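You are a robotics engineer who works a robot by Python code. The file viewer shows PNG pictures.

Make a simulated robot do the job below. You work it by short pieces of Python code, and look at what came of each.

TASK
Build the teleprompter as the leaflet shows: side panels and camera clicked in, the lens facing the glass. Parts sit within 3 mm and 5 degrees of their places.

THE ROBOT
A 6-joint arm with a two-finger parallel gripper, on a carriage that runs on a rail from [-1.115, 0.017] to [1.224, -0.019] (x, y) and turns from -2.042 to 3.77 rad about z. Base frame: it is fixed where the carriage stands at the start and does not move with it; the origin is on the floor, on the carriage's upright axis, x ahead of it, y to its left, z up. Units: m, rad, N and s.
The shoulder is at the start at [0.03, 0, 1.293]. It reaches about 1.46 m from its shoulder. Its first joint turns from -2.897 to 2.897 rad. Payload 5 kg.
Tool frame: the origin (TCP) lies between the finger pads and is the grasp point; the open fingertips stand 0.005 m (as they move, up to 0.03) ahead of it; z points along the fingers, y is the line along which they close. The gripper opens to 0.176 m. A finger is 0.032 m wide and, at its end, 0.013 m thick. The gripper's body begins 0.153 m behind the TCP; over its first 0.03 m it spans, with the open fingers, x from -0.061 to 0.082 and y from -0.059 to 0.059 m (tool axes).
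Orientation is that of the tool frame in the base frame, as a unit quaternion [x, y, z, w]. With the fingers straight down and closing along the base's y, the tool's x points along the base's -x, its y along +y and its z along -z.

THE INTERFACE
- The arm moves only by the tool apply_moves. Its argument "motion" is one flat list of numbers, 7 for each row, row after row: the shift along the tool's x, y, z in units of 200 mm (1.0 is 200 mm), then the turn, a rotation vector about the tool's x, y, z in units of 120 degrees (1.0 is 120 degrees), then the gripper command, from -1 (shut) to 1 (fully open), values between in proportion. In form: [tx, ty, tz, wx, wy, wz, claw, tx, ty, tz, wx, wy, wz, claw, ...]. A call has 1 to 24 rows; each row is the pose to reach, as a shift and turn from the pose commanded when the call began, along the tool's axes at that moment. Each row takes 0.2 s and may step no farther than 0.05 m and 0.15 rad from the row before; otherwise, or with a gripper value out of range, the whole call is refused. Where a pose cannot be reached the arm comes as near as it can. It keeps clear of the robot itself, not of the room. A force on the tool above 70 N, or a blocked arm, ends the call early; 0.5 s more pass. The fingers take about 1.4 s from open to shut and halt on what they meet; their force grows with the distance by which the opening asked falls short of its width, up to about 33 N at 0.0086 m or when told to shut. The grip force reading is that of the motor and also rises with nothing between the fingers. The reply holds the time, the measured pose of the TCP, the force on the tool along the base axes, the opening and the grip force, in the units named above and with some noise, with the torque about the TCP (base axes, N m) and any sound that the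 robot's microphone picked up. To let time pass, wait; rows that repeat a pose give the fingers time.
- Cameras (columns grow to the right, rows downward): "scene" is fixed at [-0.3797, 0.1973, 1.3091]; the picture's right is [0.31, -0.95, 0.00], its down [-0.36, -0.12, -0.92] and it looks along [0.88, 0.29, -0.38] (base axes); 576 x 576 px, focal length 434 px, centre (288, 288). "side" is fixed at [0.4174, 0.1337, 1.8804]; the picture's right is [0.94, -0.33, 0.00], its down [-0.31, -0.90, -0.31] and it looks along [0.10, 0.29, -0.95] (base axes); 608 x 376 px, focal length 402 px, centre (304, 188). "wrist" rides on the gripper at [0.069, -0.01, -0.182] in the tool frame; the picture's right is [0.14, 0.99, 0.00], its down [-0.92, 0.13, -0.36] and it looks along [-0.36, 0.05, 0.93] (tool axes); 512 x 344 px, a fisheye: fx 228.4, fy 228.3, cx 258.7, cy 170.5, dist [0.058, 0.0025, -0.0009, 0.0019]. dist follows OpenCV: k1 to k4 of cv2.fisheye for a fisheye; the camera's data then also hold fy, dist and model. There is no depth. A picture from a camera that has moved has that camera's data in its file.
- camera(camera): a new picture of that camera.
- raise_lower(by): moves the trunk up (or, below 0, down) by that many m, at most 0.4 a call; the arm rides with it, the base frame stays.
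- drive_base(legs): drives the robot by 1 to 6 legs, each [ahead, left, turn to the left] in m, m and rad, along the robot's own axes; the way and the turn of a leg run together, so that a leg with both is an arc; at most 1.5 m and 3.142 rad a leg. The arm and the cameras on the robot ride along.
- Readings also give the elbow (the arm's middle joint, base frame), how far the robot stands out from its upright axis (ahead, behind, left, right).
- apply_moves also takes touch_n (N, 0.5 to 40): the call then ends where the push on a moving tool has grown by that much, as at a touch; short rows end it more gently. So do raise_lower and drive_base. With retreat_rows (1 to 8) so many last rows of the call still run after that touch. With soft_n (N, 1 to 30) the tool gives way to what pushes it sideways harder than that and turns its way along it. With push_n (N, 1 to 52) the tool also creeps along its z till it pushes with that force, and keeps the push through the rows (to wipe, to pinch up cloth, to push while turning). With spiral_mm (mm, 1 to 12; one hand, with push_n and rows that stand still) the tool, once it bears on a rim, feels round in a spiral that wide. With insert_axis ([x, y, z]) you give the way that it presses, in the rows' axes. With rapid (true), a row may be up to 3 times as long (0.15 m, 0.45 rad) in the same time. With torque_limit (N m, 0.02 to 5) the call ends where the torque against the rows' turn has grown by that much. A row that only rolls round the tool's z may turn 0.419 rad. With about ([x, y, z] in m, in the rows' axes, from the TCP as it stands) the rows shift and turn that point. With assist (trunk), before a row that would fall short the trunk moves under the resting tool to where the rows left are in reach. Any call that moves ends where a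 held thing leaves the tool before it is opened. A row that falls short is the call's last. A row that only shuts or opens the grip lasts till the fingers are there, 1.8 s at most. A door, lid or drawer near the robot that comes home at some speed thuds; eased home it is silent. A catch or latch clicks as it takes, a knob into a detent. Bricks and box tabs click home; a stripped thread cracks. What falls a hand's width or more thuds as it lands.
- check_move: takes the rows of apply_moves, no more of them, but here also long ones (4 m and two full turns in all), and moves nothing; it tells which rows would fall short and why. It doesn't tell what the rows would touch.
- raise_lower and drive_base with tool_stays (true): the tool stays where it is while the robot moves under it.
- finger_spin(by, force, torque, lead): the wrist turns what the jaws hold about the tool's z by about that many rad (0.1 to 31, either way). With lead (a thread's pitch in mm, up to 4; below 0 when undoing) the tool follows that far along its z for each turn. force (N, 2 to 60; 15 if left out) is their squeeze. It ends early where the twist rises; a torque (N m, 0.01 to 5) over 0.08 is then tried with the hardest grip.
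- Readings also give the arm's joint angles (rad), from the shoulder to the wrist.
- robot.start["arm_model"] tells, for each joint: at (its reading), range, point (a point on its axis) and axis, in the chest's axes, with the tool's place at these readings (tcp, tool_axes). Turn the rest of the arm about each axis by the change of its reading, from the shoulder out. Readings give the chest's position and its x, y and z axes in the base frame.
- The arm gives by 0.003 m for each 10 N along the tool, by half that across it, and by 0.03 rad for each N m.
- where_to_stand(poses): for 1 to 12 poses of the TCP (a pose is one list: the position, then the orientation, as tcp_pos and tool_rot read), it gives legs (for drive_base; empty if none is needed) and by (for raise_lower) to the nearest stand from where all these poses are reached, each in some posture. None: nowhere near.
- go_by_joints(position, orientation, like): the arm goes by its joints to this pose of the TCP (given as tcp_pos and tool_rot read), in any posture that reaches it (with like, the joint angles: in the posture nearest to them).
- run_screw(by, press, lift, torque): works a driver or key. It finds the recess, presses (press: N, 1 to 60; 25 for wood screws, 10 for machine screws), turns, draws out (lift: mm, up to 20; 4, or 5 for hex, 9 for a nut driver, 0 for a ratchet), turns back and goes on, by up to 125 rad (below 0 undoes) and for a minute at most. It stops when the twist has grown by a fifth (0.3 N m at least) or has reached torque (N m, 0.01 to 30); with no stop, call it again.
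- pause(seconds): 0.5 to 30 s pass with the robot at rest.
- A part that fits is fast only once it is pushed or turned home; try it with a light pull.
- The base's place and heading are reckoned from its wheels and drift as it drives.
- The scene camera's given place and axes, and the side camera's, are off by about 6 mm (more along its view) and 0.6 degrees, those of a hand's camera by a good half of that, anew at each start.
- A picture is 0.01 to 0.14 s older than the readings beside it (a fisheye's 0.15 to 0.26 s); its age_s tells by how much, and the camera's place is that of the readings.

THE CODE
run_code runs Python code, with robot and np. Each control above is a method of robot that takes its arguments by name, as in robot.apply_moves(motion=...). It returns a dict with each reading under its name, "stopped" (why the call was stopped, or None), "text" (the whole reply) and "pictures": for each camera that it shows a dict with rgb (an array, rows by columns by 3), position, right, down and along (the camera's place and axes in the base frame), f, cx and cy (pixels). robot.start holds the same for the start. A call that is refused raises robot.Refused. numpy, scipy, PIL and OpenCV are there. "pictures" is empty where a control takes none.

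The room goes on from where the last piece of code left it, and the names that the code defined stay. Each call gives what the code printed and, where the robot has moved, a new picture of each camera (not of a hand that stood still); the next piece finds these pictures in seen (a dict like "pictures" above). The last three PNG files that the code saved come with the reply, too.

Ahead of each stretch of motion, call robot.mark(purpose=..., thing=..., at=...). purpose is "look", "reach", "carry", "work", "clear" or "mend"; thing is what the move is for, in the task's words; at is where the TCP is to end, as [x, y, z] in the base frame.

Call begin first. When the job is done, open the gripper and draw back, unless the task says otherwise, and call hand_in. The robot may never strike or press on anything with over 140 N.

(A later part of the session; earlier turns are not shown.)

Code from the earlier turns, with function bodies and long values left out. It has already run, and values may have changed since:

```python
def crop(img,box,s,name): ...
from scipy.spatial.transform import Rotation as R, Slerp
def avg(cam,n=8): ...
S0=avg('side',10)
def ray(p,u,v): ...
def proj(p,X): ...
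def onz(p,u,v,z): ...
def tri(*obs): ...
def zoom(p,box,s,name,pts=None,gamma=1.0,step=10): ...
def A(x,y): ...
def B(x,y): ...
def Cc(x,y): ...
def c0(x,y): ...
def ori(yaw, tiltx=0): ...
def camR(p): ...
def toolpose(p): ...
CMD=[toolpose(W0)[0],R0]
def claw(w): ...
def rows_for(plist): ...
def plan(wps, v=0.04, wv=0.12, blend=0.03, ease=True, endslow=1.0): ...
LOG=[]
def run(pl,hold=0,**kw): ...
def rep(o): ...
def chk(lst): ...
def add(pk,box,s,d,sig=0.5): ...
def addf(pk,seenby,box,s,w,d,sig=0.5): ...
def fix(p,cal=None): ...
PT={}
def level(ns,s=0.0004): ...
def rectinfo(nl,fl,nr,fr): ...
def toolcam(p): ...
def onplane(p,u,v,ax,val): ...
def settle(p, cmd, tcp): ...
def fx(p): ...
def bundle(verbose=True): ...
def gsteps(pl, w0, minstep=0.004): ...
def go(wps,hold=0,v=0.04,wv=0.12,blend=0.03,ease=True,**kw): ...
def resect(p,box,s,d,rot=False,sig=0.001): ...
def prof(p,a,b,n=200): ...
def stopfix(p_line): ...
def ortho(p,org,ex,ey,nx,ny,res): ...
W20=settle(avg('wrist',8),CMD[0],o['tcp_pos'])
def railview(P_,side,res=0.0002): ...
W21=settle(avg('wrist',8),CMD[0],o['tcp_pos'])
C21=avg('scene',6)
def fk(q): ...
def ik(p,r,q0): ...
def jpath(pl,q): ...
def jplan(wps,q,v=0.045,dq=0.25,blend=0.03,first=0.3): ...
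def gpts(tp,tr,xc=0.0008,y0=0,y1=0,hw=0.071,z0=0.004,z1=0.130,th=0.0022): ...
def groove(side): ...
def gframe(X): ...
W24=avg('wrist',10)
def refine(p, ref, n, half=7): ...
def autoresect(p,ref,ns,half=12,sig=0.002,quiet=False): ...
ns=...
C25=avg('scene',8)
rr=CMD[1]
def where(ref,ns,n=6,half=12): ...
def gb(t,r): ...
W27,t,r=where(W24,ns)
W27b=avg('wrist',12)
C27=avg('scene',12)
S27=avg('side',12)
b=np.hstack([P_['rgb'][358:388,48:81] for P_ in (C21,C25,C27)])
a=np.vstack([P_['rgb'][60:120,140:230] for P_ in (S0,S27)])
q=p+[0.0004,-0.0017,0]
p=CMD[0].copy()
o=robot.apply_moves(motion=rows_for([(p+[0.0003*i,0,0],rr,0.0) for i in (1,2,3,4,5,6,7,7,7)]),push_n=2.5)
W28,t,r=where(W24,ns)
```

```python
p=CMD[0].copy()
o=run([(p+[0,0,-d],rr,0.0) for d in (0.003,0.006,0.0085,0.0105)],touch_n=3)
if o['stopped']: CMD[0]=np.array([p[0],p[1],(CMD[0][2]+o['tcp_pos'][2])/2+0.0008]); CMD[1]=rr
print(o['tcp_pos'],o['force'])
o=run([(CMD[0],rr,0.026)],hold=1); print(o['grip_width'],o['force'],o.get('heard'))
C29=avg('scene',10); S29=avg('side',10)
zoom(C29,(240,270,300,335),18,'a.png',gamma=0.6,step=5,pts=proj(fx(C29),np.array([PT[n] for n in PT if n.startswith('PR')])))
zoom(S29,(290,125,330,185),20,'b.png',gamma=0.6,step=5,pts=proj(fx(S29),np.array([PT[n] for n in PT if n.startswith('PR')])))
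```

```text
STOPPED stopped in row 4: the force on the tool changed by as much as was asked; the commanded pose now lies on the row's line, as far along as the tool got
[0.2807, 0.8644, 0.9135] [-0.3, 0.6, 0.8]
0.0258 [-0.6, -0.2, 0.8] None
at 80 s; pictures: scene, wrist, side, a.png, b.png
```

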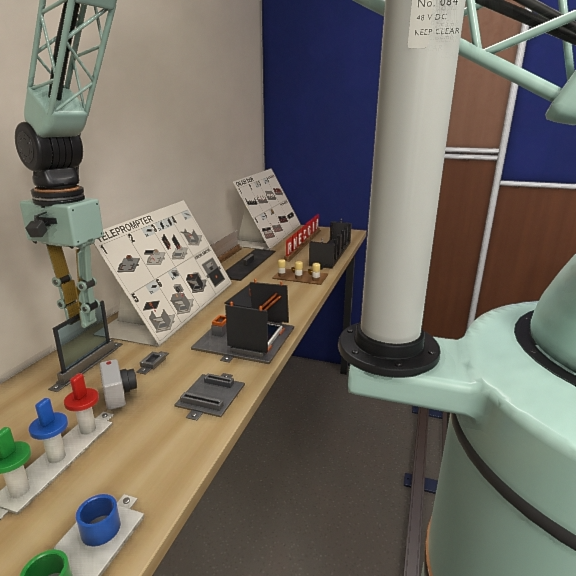

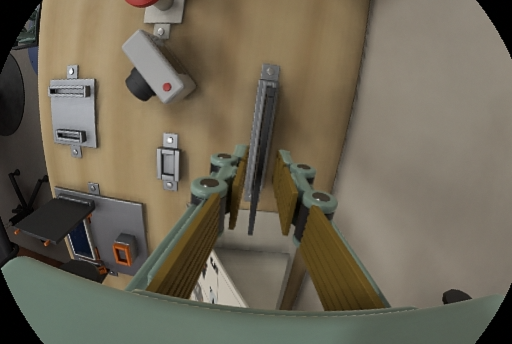

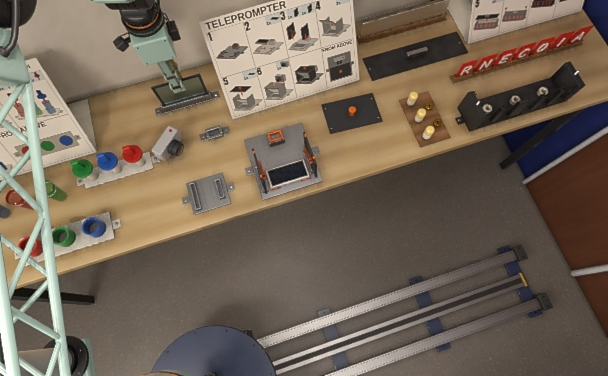

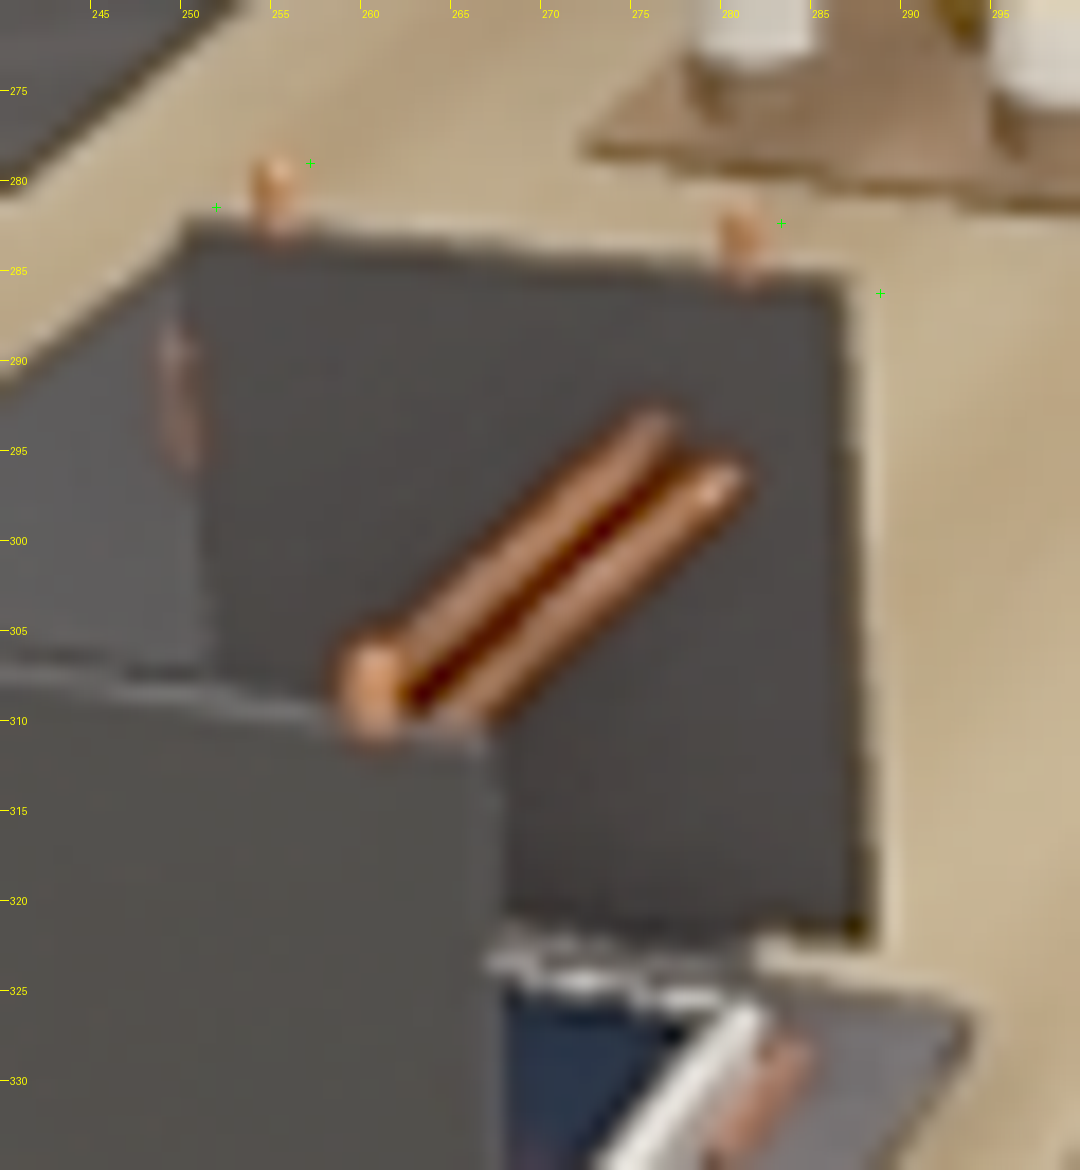

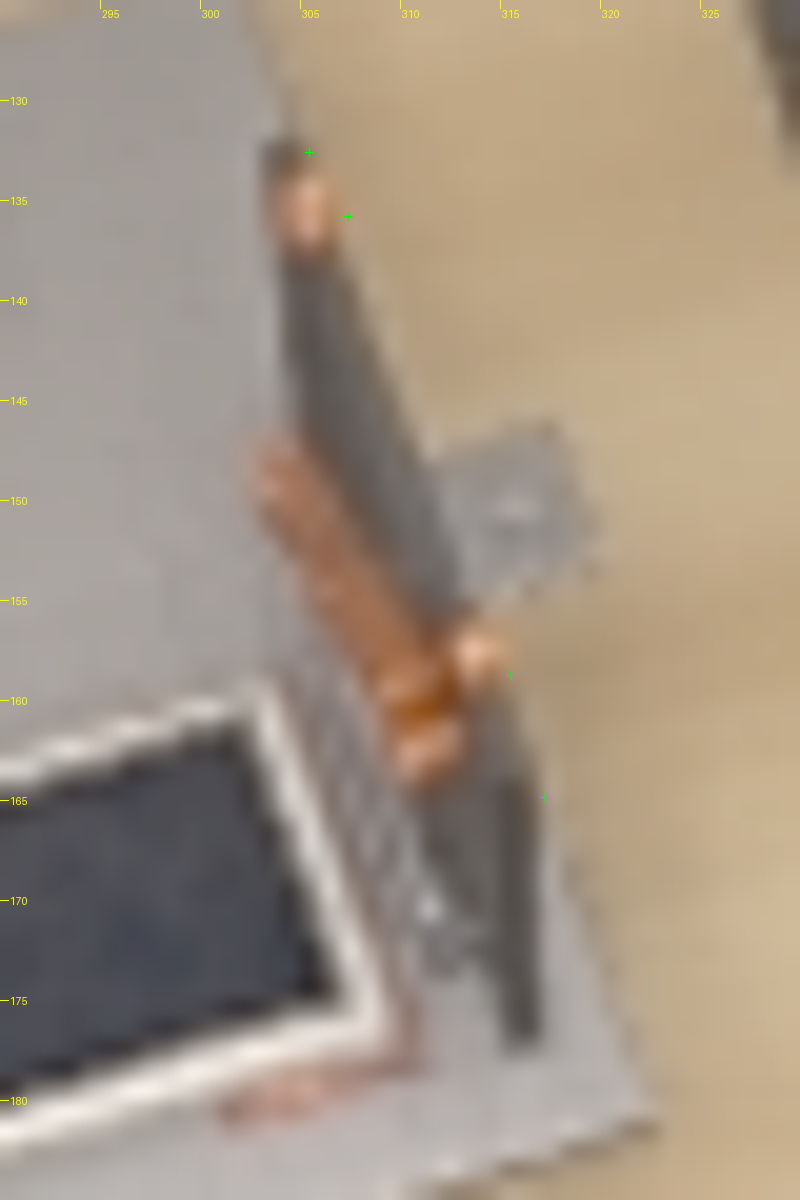

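```python
for n,(a,b) in {'pin near':((742,215),(480,652)),'pin far':((276,170),(308,202))}.items():
    X,e=tri((fx(C29),240+a[0]/18,270+a[1]/18),(fx(S29),290+b[0]/20,125+b[1]/20)); print(n,X.round(4),((X-PT['PR '+n])*1000).round(1),e)
CMD[0]=np.array([0.2803,0.8650,0.9142])
robot.mark(purpose='mend',thing='right side panel',at=[0.568,0.547,0.912])
rp=ori(89.15)
w_=[([0.2803,0.8650,0.975],rr,0.028),([0.33,0.74,0.99],ori(25),0.030),([0.568,0.547,0.985],rp,0.030),([0.568,0.547,0.95],rp,0.030)]
pl=jplan(w_,o['joint angles'],v=0.046,dq=0.25,blend=0.025); print(len(pl))
o=run(pl+[(np.array([0.568,0.547,z]),rp,0.030) for z in (0.948,0.947)]); rep(o)
W30=avg('wrist',10)
zoom(W30,(225,80,425,240),7,'a.png',gamma=0.65,pts=proj(fx(W30),np.array([PT[n] for n in PT])))
```

```text
pin near [0.5684 0.5113 0.9136] [-3.1  4.2  1.8] [array([0.1, 0.1]), array([-0.1, -0.1])]
pin far [0.5689 0.5807 0.912 ] [-4.4  3.5  0.3] [array([-0., -0.]), array([0., 0.])]
17
t: 84.6
tcp_pos: [0.5679, 0.5466, 0.9453]
tool_rot: [-0.702, 0.713, 0.001, -0.002]
force: [0.6, 0.3, -0.4]
torque: [0.03, -0.05, 0.01]
grip_width: 0.0302
gripper_force: 0.1
joint angles: [-0.792, 0.864, 0.0, 1.826, 0.009, 0.457, -0.77]
elbow: [0.3956, 0.3719, 1.6812]
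joints allow a turn about the tool's z of: [3.665, -2.269]
trunk travel left (down, up): [-0.26, 0.09]
robot x, y, heading: [0.002, -0.0037, -0.004]
stands out: [1.456, 1.347, 0.619, 0.247]
chest position: [-0.0005, 0.0006, 1.2931]
chest axes: [[1.0, 0.0, 0.0001], [0.0, 1.0, 0.0001], [-0.0001, -0.0001, 1.0]]
camTCP [0.5679 0.5468 0.9446] cmd [0.568 0.547 0.947] rot err deg [ 0.01  0.38 -0.05]
at 85 s; pictures: scene, wrist, side, a.png
```

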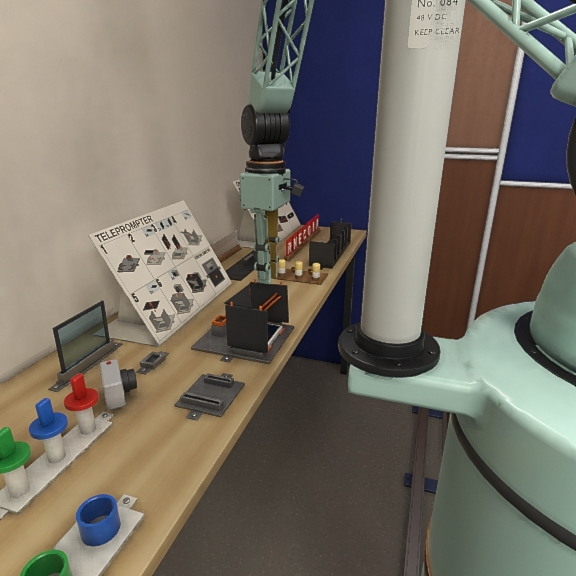

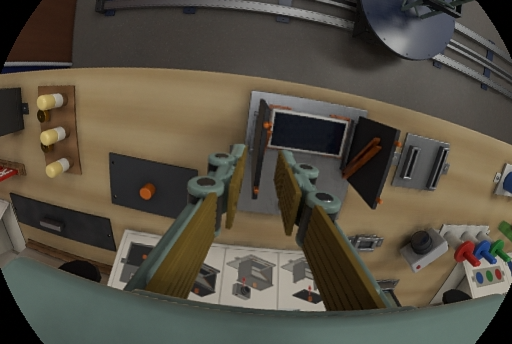

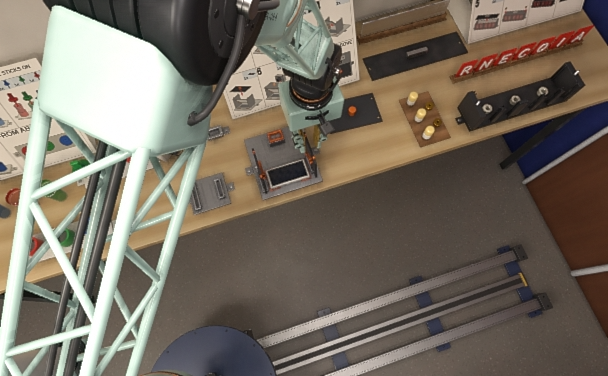

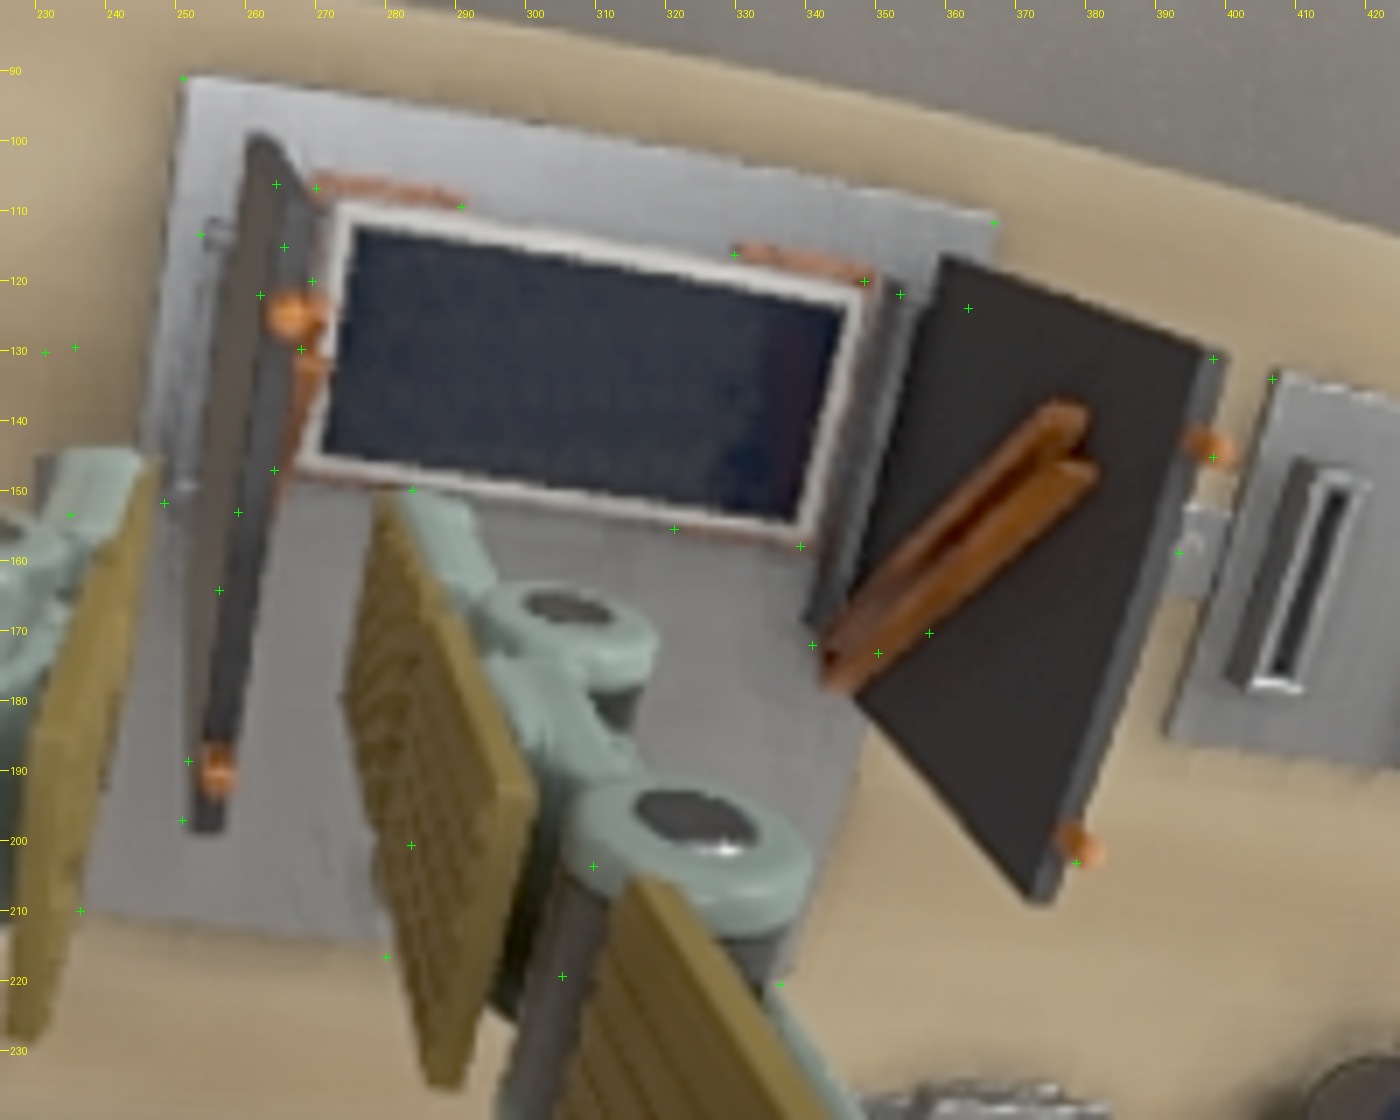

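```python
w=robot.camera(camera='wrist')['pictures']['wrist']
sc=avg('scene',4); sd=avg('side',4)
zoom(w,(130,0,400,260),3.5,'w.png',gamma=0.8,step=20)
zoom(sd,(220,40,460,260),4,'sd.png',gamma=0.8,step=20)
zoom(sc,(150,230,350,400),5,'sc.png',gamma=0.8,step=20)
print(toolpose(w)[0])
for n in ['PR pin far','PR pin near','PR top far','PR top near','pinR far','pinR near']: print(n,np.round(PT[n],4))
```

```text
[0.56787354 0.54678993 0.9445787 ]
PR pin far [0.5733 0.5771 0.9116]
PR pin near [0.5715 0.5071 0.9118]
PR top far [0.5729 0.5915 0.9035]
PR top near [0.5711 0.4926 0.9034]
pinR far [0.2994 0.5908 0.9094]
pinR near [0.2984 0.5211 0.9097]
at 85 s; pictures: w.png, sd.png, sc.png
```

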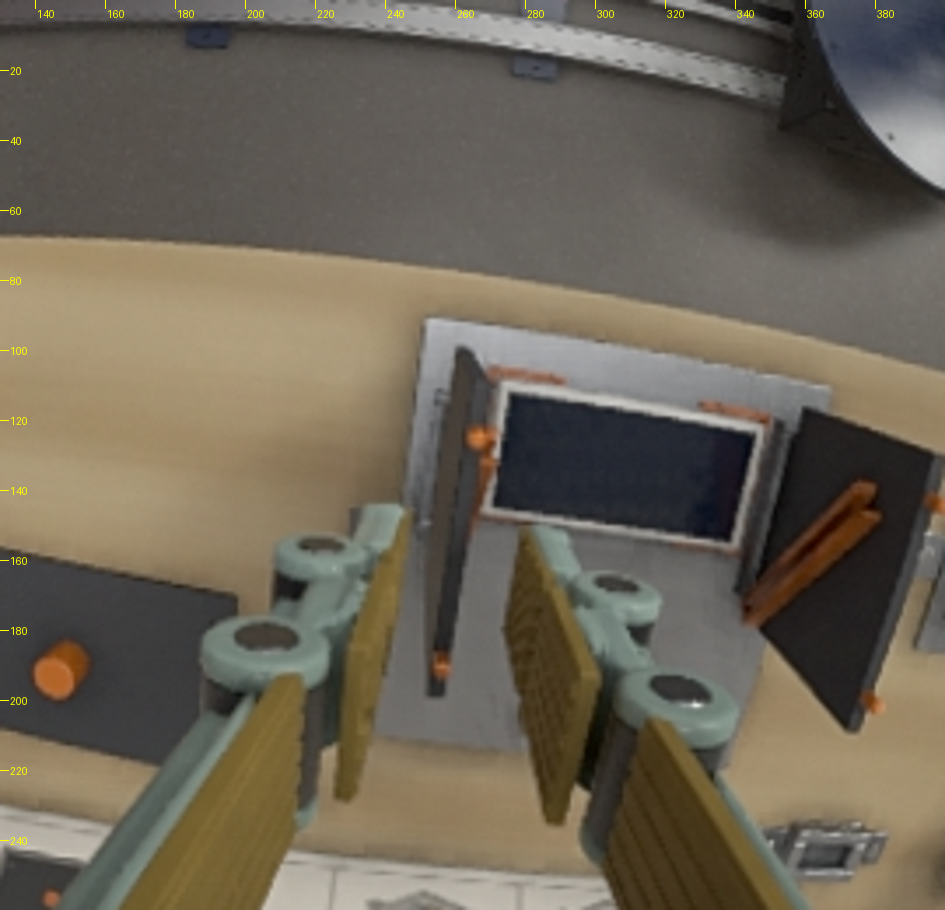

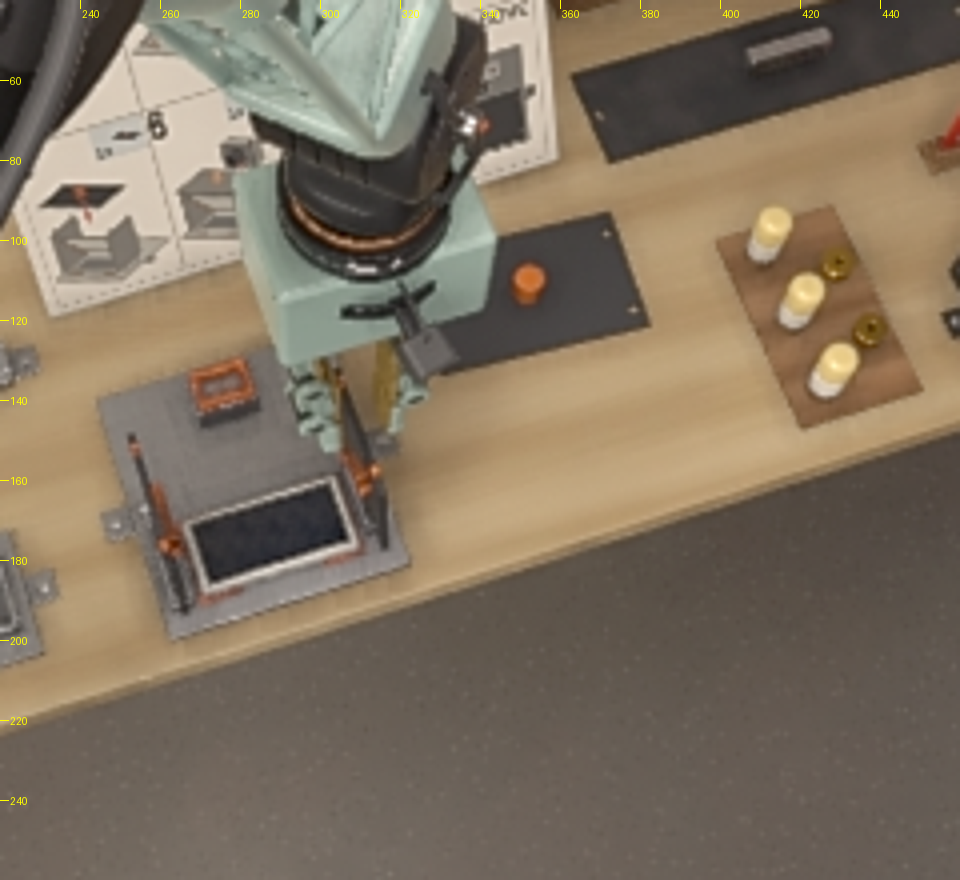

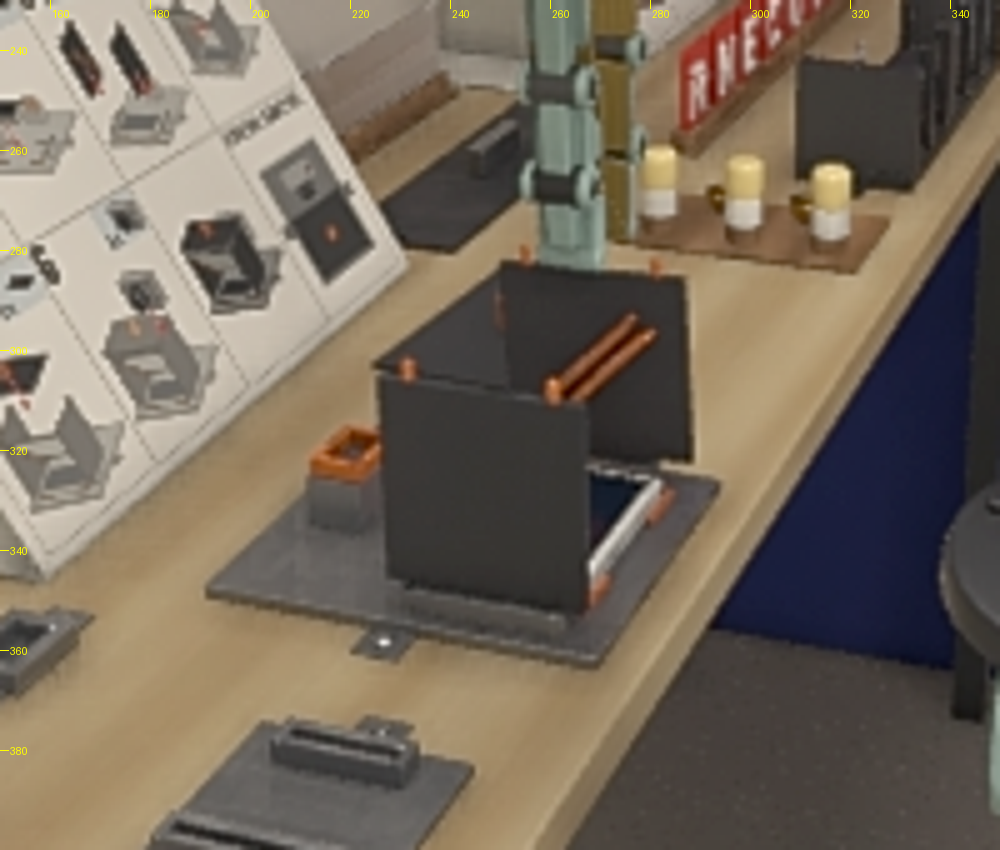

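```python
robot.mark(purpose='mend',thing='right side panel',at=[0.5685,0.546,0.913])
Rl=R.from_rotvec(np.radians([-1.8,-2.2,0]))*ori(89.3)
o=go([((0.5685,0.546,0.9145),Rl,0.030)],v=0.012,touch_n=3); rep(o)
if not o['stopped']:
    o=run([(CMD[0],CMD[1],0.0)],hold=1); rep(o)
w=robot.camera(camera='wrist')['pictures']['wrist']; W31=w
zoom(w,(180,40,400,260),4,'w.png',gamma=0.8,step=20)
```

```text
t: 86.5
tcp_pos: [0.568, 0.5453, 0.913]
tool_rot: [-0.703, 0.711, -0.025, 0.002]
force: [0.1, -0.4, -0.3]
torque: [0.03, 0.0, -0.01]
grip_width: 0.0302
gripper_force: 0.0
joint angles: [-0.812, 0.902, 0.0, 1.831, -0.117, 0.407, -0.639]
elbow: [0.4014, 0.3913, 1.661]
joints allow a turn about the tool's z of: [3.665, -2.269]
trunk travel left (down, up): [-0.26, 0.09]
robot x, y, heading: [0.002, -0.0037, -0.004]
stands out: [1.456, 1.347, 0.626, 0.247]
chest position: [-0.0003, 0.0006, 1.2931]
chest axes: [[1.0, 0.0, -0.0001], [0.0, 1.0, 0.0001], [0.0001, -0.0001, 1.0]]
camTCP [0.5684 0.5451 0.914 ] cmd [0.5685 0.546  0.9145] rot err deg [0.14 0.05 0.04]
t: 87.5
tcp_pos: [0.5682, 0.5452, 0.9128]
tool_rot: [-0.703, 0.711, -0.024, 0.003]
force: [0.1, -0.4, 0.9]
mean force: [-0.05, -0.14, 0.04]
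torque: [0.0, -0.02, -0.05]
grip_width: 0.0059
gripper_force: 31.2
joint angles: [-0.812, 0.902, 0.0, 1.831, -0.117, 0.407, -0.641]
elbow: [0.4014, 0.3913, 1.661]
joints allow a turn about the tool's z of: [3.665, -2.269]
trunk travel left (down, up): [-0.26, 0.09]
robot x, y, heading: [0.002, -0.0037, -0.004]
stands out: [1.456, 1.347, 0.626, 0.247]
chest position: [-0.0004, 0.0007, 1.2931]
chest axes: [[1.0, 0.0, 0.0], [0.0, 1.0, 0.0], [0.0, 0.0, 1.0]]
camTCP [0.5686 0.5451 0.9138] cmd [0.5685 0.546  0.9145] rot err deg [0.15 0.05 0.04]
at 88 s; pictures: scene, wrist, side, w.png
```

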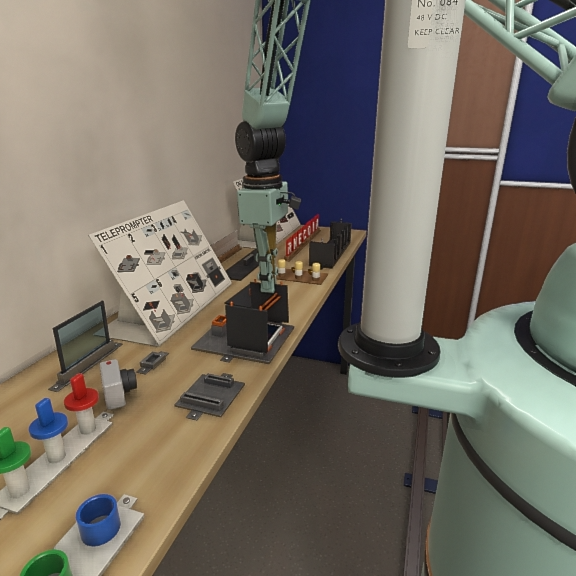

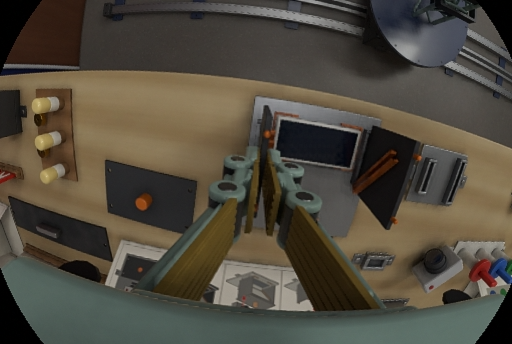

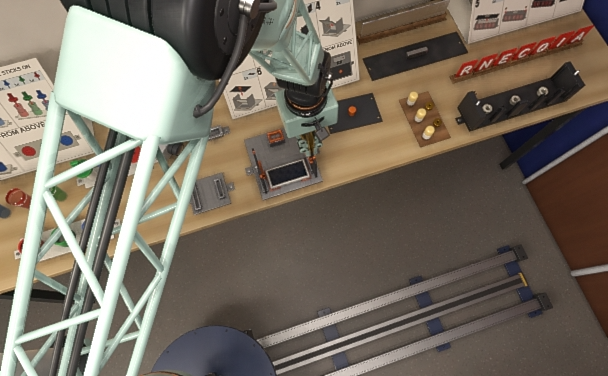

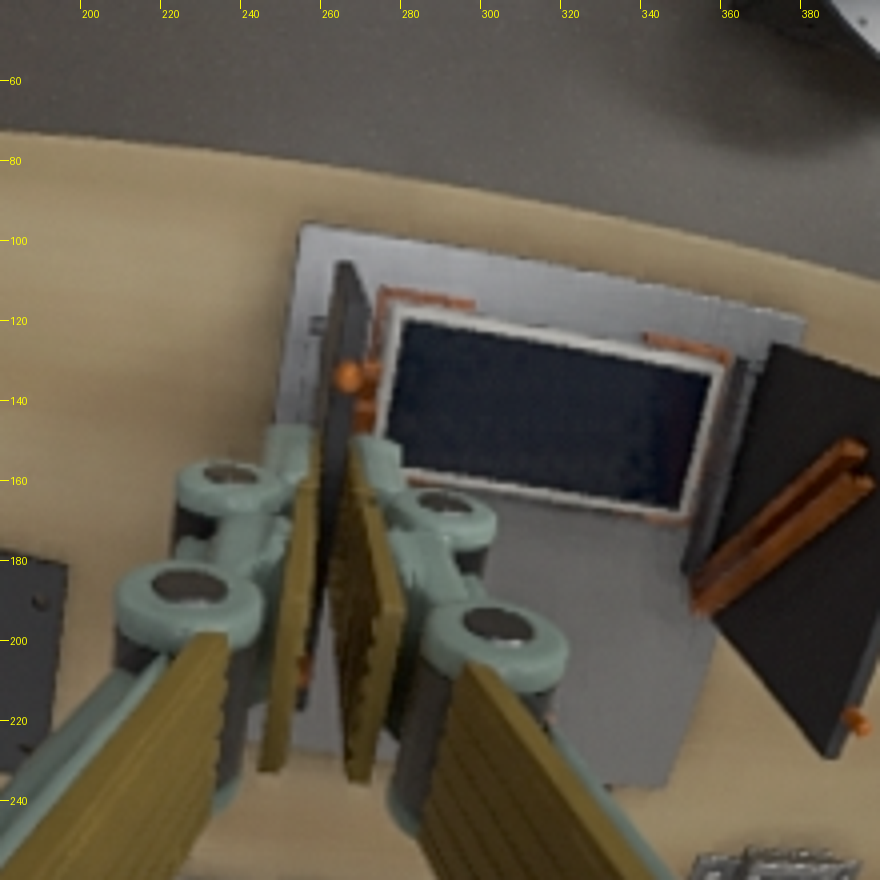

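```python
robot.mark(purpose='mend',thing='right side panel',at=[0.5724,0.5422,0.911])
o=go([((0.5725,0.5422,0.9142),ori(89.15),0.0)],v=0.0025,wv=0.015,hold=1,touch_n=4); rep(o)
```

```text
t: 89.2
tcp_pos: [0.5714, 0.5427, 0.9131]
tool_rot: [-0.702, 0.712, 0.001, -0.001]
force: [1.1, 0.4, -0.9]
torque: [-0.05, -0.07, -0.09]
grip_width: 0.0059
gripper_force: 31.4
joint angles: [-0.785, 0.904, 0.0, 1.827, 0.002, 0.412, -0.775]
elbow: [0.4132, 0.3801, 1.6621]
joints allow a turn about the tool's z of: [3.665, -2.094]
trunk travel left (down, up): [-0.26, 0.09]
robot x, y, heading: [0.002, -0.0037, -0.004]
stands out: [1.456, 1.347, 0.613, 0.247]
chest position: [-0.0004, 0.0008, 1.2931]
chest axes: [[1.0, 0.0001, 0.0], [-0.0001, 1.0, -0.0001], [0.0, 0.0001, 1.0]]
camTCP [0.5714 0.5433 0.9131] cmd [0.5725 0.5422 0.9142] rot err deg [ 0.03 -0.    0.15]
at 89 s; pictures: scene, wrist, side
```

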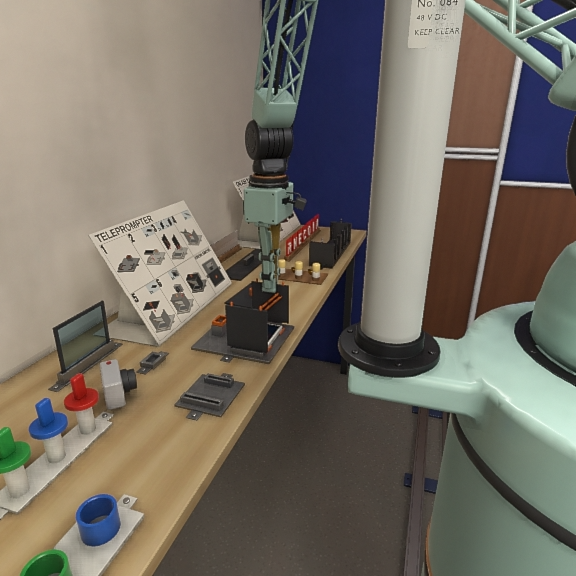

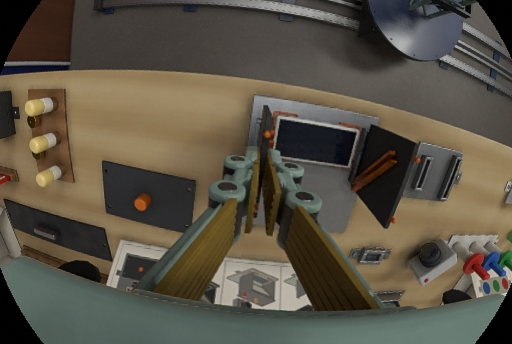

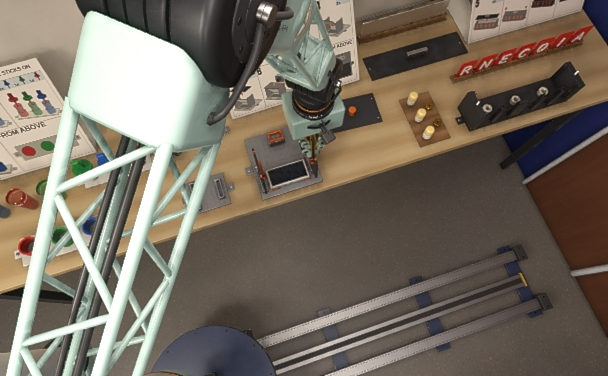

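```python
a=CMD[0].copy(); b=np.array([0.5728,0.5422,0.9085]); r=ori(89.1)
o=go([(b,r,0.0)],v=0.0015,ease=False,touch_n=14,hold=1); rep(o)
if o['stopped']: stopfix((a,b,r))
print(CMD[0])
```

```text
t: 90.3
tcp_pos: [0.5718, 0.5413, 0.9125]
tool_rot: [-0.702, 0.712, 0.002, 0.0]
force: [0.8, -2.7, 13.1]
torque: [0.1, -0.02, -0.02]
grip_width: 0.0059
gripper_force: 31.0
joint angles: [-0.782, 0.906, 0.0, 1.829, 0.01, 0.407, -0.784]
elbow: [0.4129, 0.3787, 1.6612]
joints allow a turn about the tool's z of: [3.665, -2.094]
trunk travel left (down, up): [-0.26, 0.09]
robot x, y, heading: [0.002, -0.0037, -0.004]
stands out: [1.456, 1.347, 0.611, 0.247]
chest position: [-0.0008, 0.0003, 1.2932]
chest axes: [[1.0, 0.0001, 0.0003], [-0.0001, 1.0, 0.0004], [-0.0003, -0.0004, 1.0]]
heard: snap
camTCP [0.5734 0.5424 0.913 ] cmd [0.5728 0.5422 0.9085] rot err deg [ 0.35 -0.    0.19]
[0.5728 0.5422 0.9085]
at 90 s; pictures: scene, wrist, side
```

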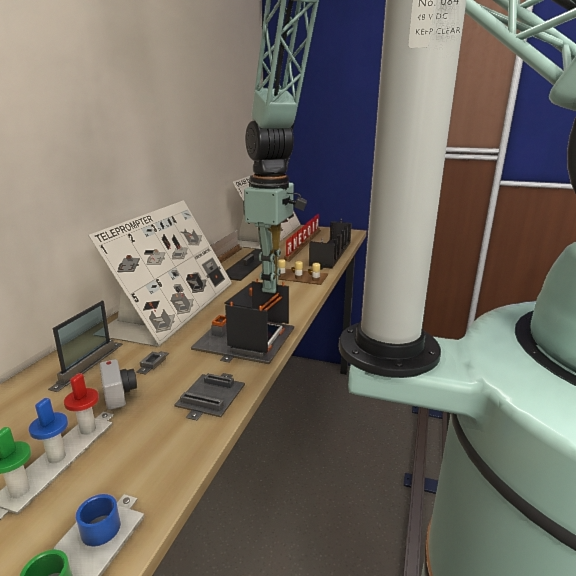

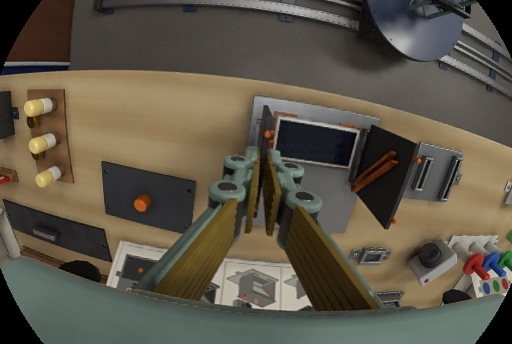

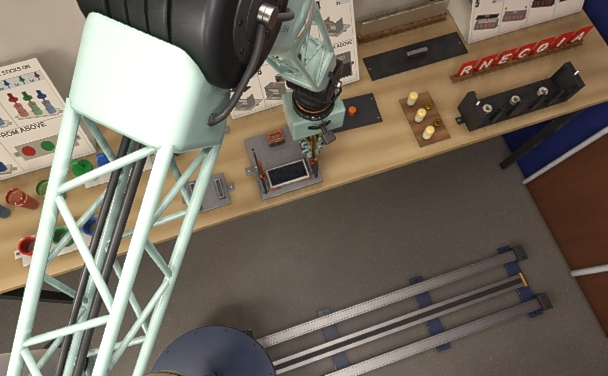

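```python
robot.mark(purpose='work',thing='right side panel (light pull check)',at=[0.5724,0.5422,0.913])
o=go([((0.5728,0.5421,0.9150),ori(89.1),0.0)],v=0.002,ease=False,hold=2); rep(o)
```

```text
t: 91.6
tcp_pos: [0.5719, 0.5413, 0.9125]
tool_rot: [-0.702, 0.712, 0.003, 0.0]
force: [-1.4, -3.1, 0.6]
mean force: [-1.69, -3.6, 0.16]
torque: [0.12, -0.01, 0.02]
grip_width: 0.0059
gripper_force: 30.8
joint angles: [-0.782, 0.904, 0.0, 1.829, 0.012, 0.408, -0.785]
elbow: [0.4129, 0.3787, 1.6612]
joints allow a turn about the tool's z of: [3.665, -2.094]
trunk travel left (down, up): [-0.26, 0.09]
robot x, y, heading: [0.002, -0.0037, -0.004]
stands out: [1.456, 1.347, 0.611, 0.247]
chest position: [-0.0004, 0.0006, 1.2931]
chest axes: [[1.0, -0.0001, 0.0], [0.0001, 1.0, 0.0001], [0.0, -0.0001, 1.0]]
camTCP [0.5736 0.5425 0.913 ] cmd [0.5728 0.5421 0.915 ] rot err deg [0.33 0.08 0.19]
at 92 s; pictures: scene, wrist, side
```

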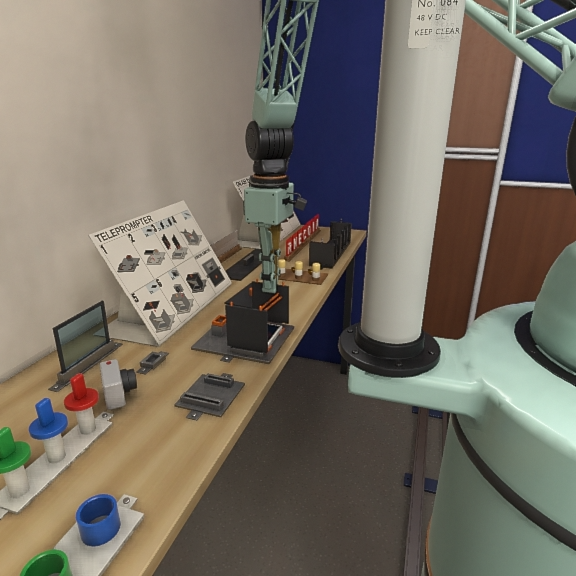

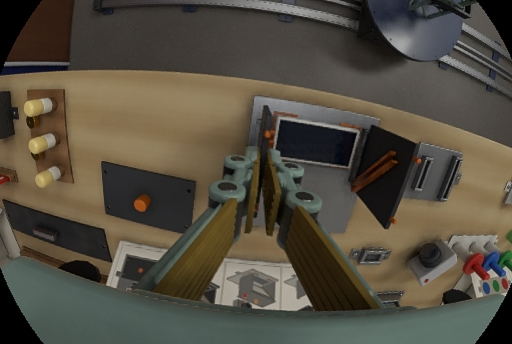

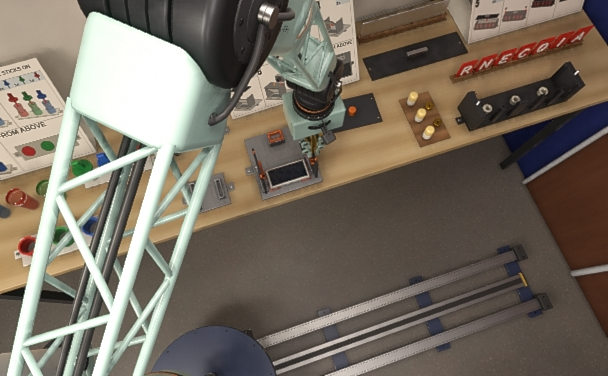

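```python
o=go([((0.5723,0.5412,0.9170),ori(89.1),0.0)],v=0.001,ease=False,hold=2); rep(o)
```

```text
t: 92.7
tcp_pos: [0.5719, 0.5413, 0.9125]
tool_rot: [-0.702, 0.712, 0.002, 0.0]
force: [-0.2, -1.0, -6.2]
mean force: [0.41, -0.3, -7.1]
torque: [0.13, -0.03, -0.03]
grip_width: 0.0059
gripper_force: 31.1
joint angles: [-0.782, 0.904, 0.0, 1.829, 0.01, 0.407, -0.784]
elbow: [0.4117, 0.3781, 1.6577]
joints allow a turn about the tool's z of: [3.665, -2.094]
trunk travel left (down, up): [-0.26, 0.09]
robot x, y, heading: [0.002, -0.0037, -0.004]
stands out: [1.456, 1.347, 0.611, 0.247]
chest position: [-0.0002, 0.0009, 1.2931]
chest axes: [[1.0, 0.0, -0.0002], [0.0, 1.0, -0.0002], [0.0002, 0.0002, 1.0]]
camTCP [0.5735 0.5425 0.913 ] cmd [0.5723 0.5412 0.917 ] rot err deg [0.33 0.03 0.2 ]
at 93 s; pictures: scene, wrist, side
```

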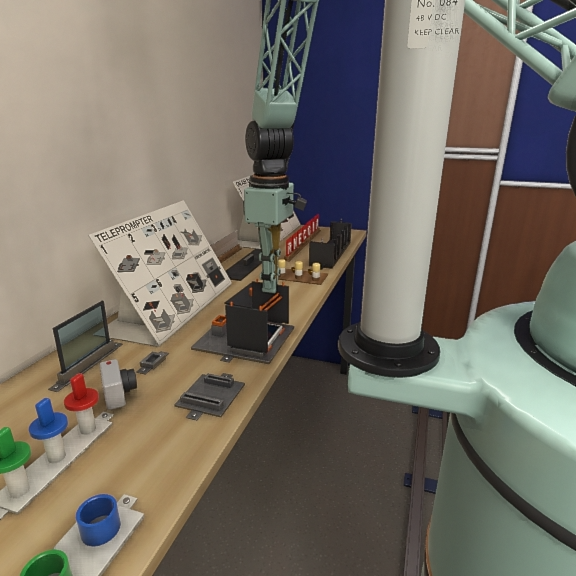

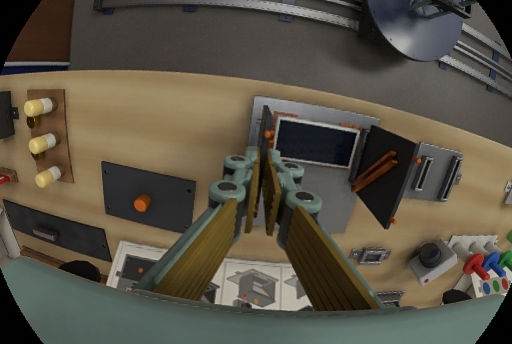

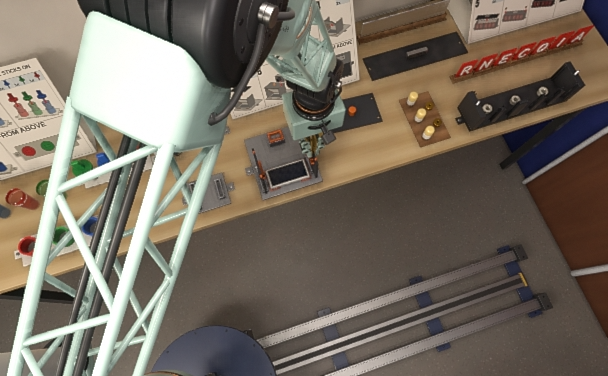

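```python
robot.mark(purpose='clear',thing='right side panel',at=[0.572,0.542,0.97])
p=np.array([0.5723,0.5413,0.9148]); r=ori(89.1)
o=run([(p,r,0.0),(p,r,0.028)]); print(o['grip_width'],o['force'],o.get('heard'))
robot.mark(purpose='reach',thing='glass',at=[0.278,0.8655,0.9135])
wps=[((0.5722,0.5415,0.985),ori(89.1),0.028),((0.42,0.67,1.005),ori(40),0.028),((0.285,0.84,0.99),ori(-0.8),0.018),((0.278,0.8655,0.975),ori(-0.8),0.018),((0.278,0.8655,0.950),ori(-0.8),0.018)]
pl=jplan(wps,o['joint angles'] if 'joint angles' in o else o['joint_angles'],v=0.046,dq=0.30,blend=0.025)
print(len(pl)); print(np.array([a[0] for a in pl]).round(3))
print(robot.check_move(motion=rows_for(pl[:24]))['text'])
```

```text
0.028 [0.3, -0.4, -0.2] None
17
[[0.572 0.541 0.927]
 [0.572 0.541 0.954]
 [0.56  0.552 0.986]
 [0.537 0.571 0.99 ]
 [0.514 0.591 0.993]
 [0.491 0.61  0.996]
 [0.468 0.63  0.999]
 [0.445 0.649 1.002]
 [0.422 0.67  1.004]
 [0.398 0.698 1.003]
 [0.373 0.729 1.   ]
 [0.348 0.76  0.997]
 [0.324 0.791 0.994]
 [0.299 0.822 0.992]
 [0.282 0.854 0.979]
 [0.278 0.866 0.959]
 [0.278 0.866 0.95 ]]
every row is in reach
at 94 s; pictures: scene, wrist, side
```

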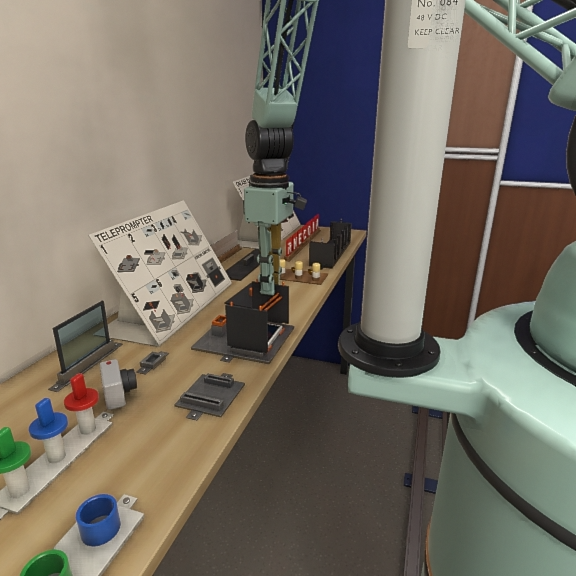

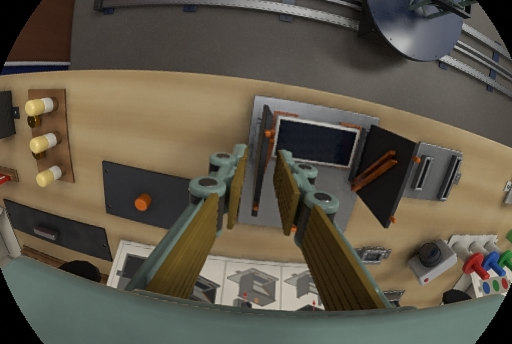

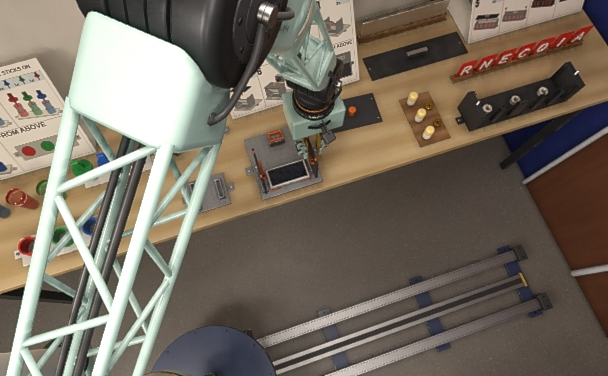

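```python
o=run(pl); rep(o)
W32,t,r=where(W20,ns); print(t.round(4), np.degrees((r*ori(-0.8).inv()).as_rotvec()).round(2))
zoom(W32,(190,60,330,260),5,'w.png',gamma=0.8)
sc=avg('scene',4); zoom(sc,(190,250,320,380),7,'sc.png',gamma=0.8,pts=proj(fix(sc),[PT[n] for n in ['PR pin far','PR pin near','PL pin far','PL pin near','PR top near','PL top near']]))
sd=avg('side',4); zoom(sd,(230,115,340,210),8,'sd.png',gamma=0.8,pts=proj(fix(sd),[PT[n] for n in ['PR pin far','PR pin near','PL pin far','PL pin near','PR top near','PL top near']]))
```

```text
t: 97.5
tcp_pos: [0.2747, 0.8684, 0.9487]
tool_rot: [0.005, 1.0, 0.0, -0.002]
force: [-1.3, 0.7, -0.5]
torque: [-0.04, 0.02, 0.02]
grip_width: 0.018
gripper_force: 0.2
joint angles: [-1.293, 0.984, 0.0, 1.463, 0.005, 0.696, 1.3]
elbow: [0.1856, 0.5426, 1.6174]
joints allow a turn about the tool's z of: [1.571, -4.189]
trunk travel left (down, up): [-0.26, 0.09]
robot x, y, heading: [0.002, -0.0037, -0.004]
stands out: [1.456, 1.347, 0.935, 0.247]
chest position: [-0.0004, 0.0009, 1.2931]
chest axes: [[1.0, 0.0, 0.0], [0.0, 1.0, -0.0001], [0.0, 0.0001, 1.0]]
camTCP [0.2767 0.8664 0.9488] cmd [0.278  0.8655 0.95  ] rot err deg [-0.08  0.22  0.24]
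['glass screwL', 'sock screwL', 'sock screwR', 'rack screwL', 'rack screwR', 'base screwL', 'cam button', 'base far-left', 'cam top fl']
off [-0.3 -0.2  3.1] res px [-0.1 -0.1 -0.1  0.   0.1  0.3  0.1  0.1  0.2  0.3 -0.5 -0.1  0.1 -0.3
  0.1  0.2  0.  -0.2]
[0.2764 0.8662 0.952 ] [-0.08  0.22  0.24]
at 97 s; pictures: scene, wrist, side, w.png, sc.png, sd.png
```

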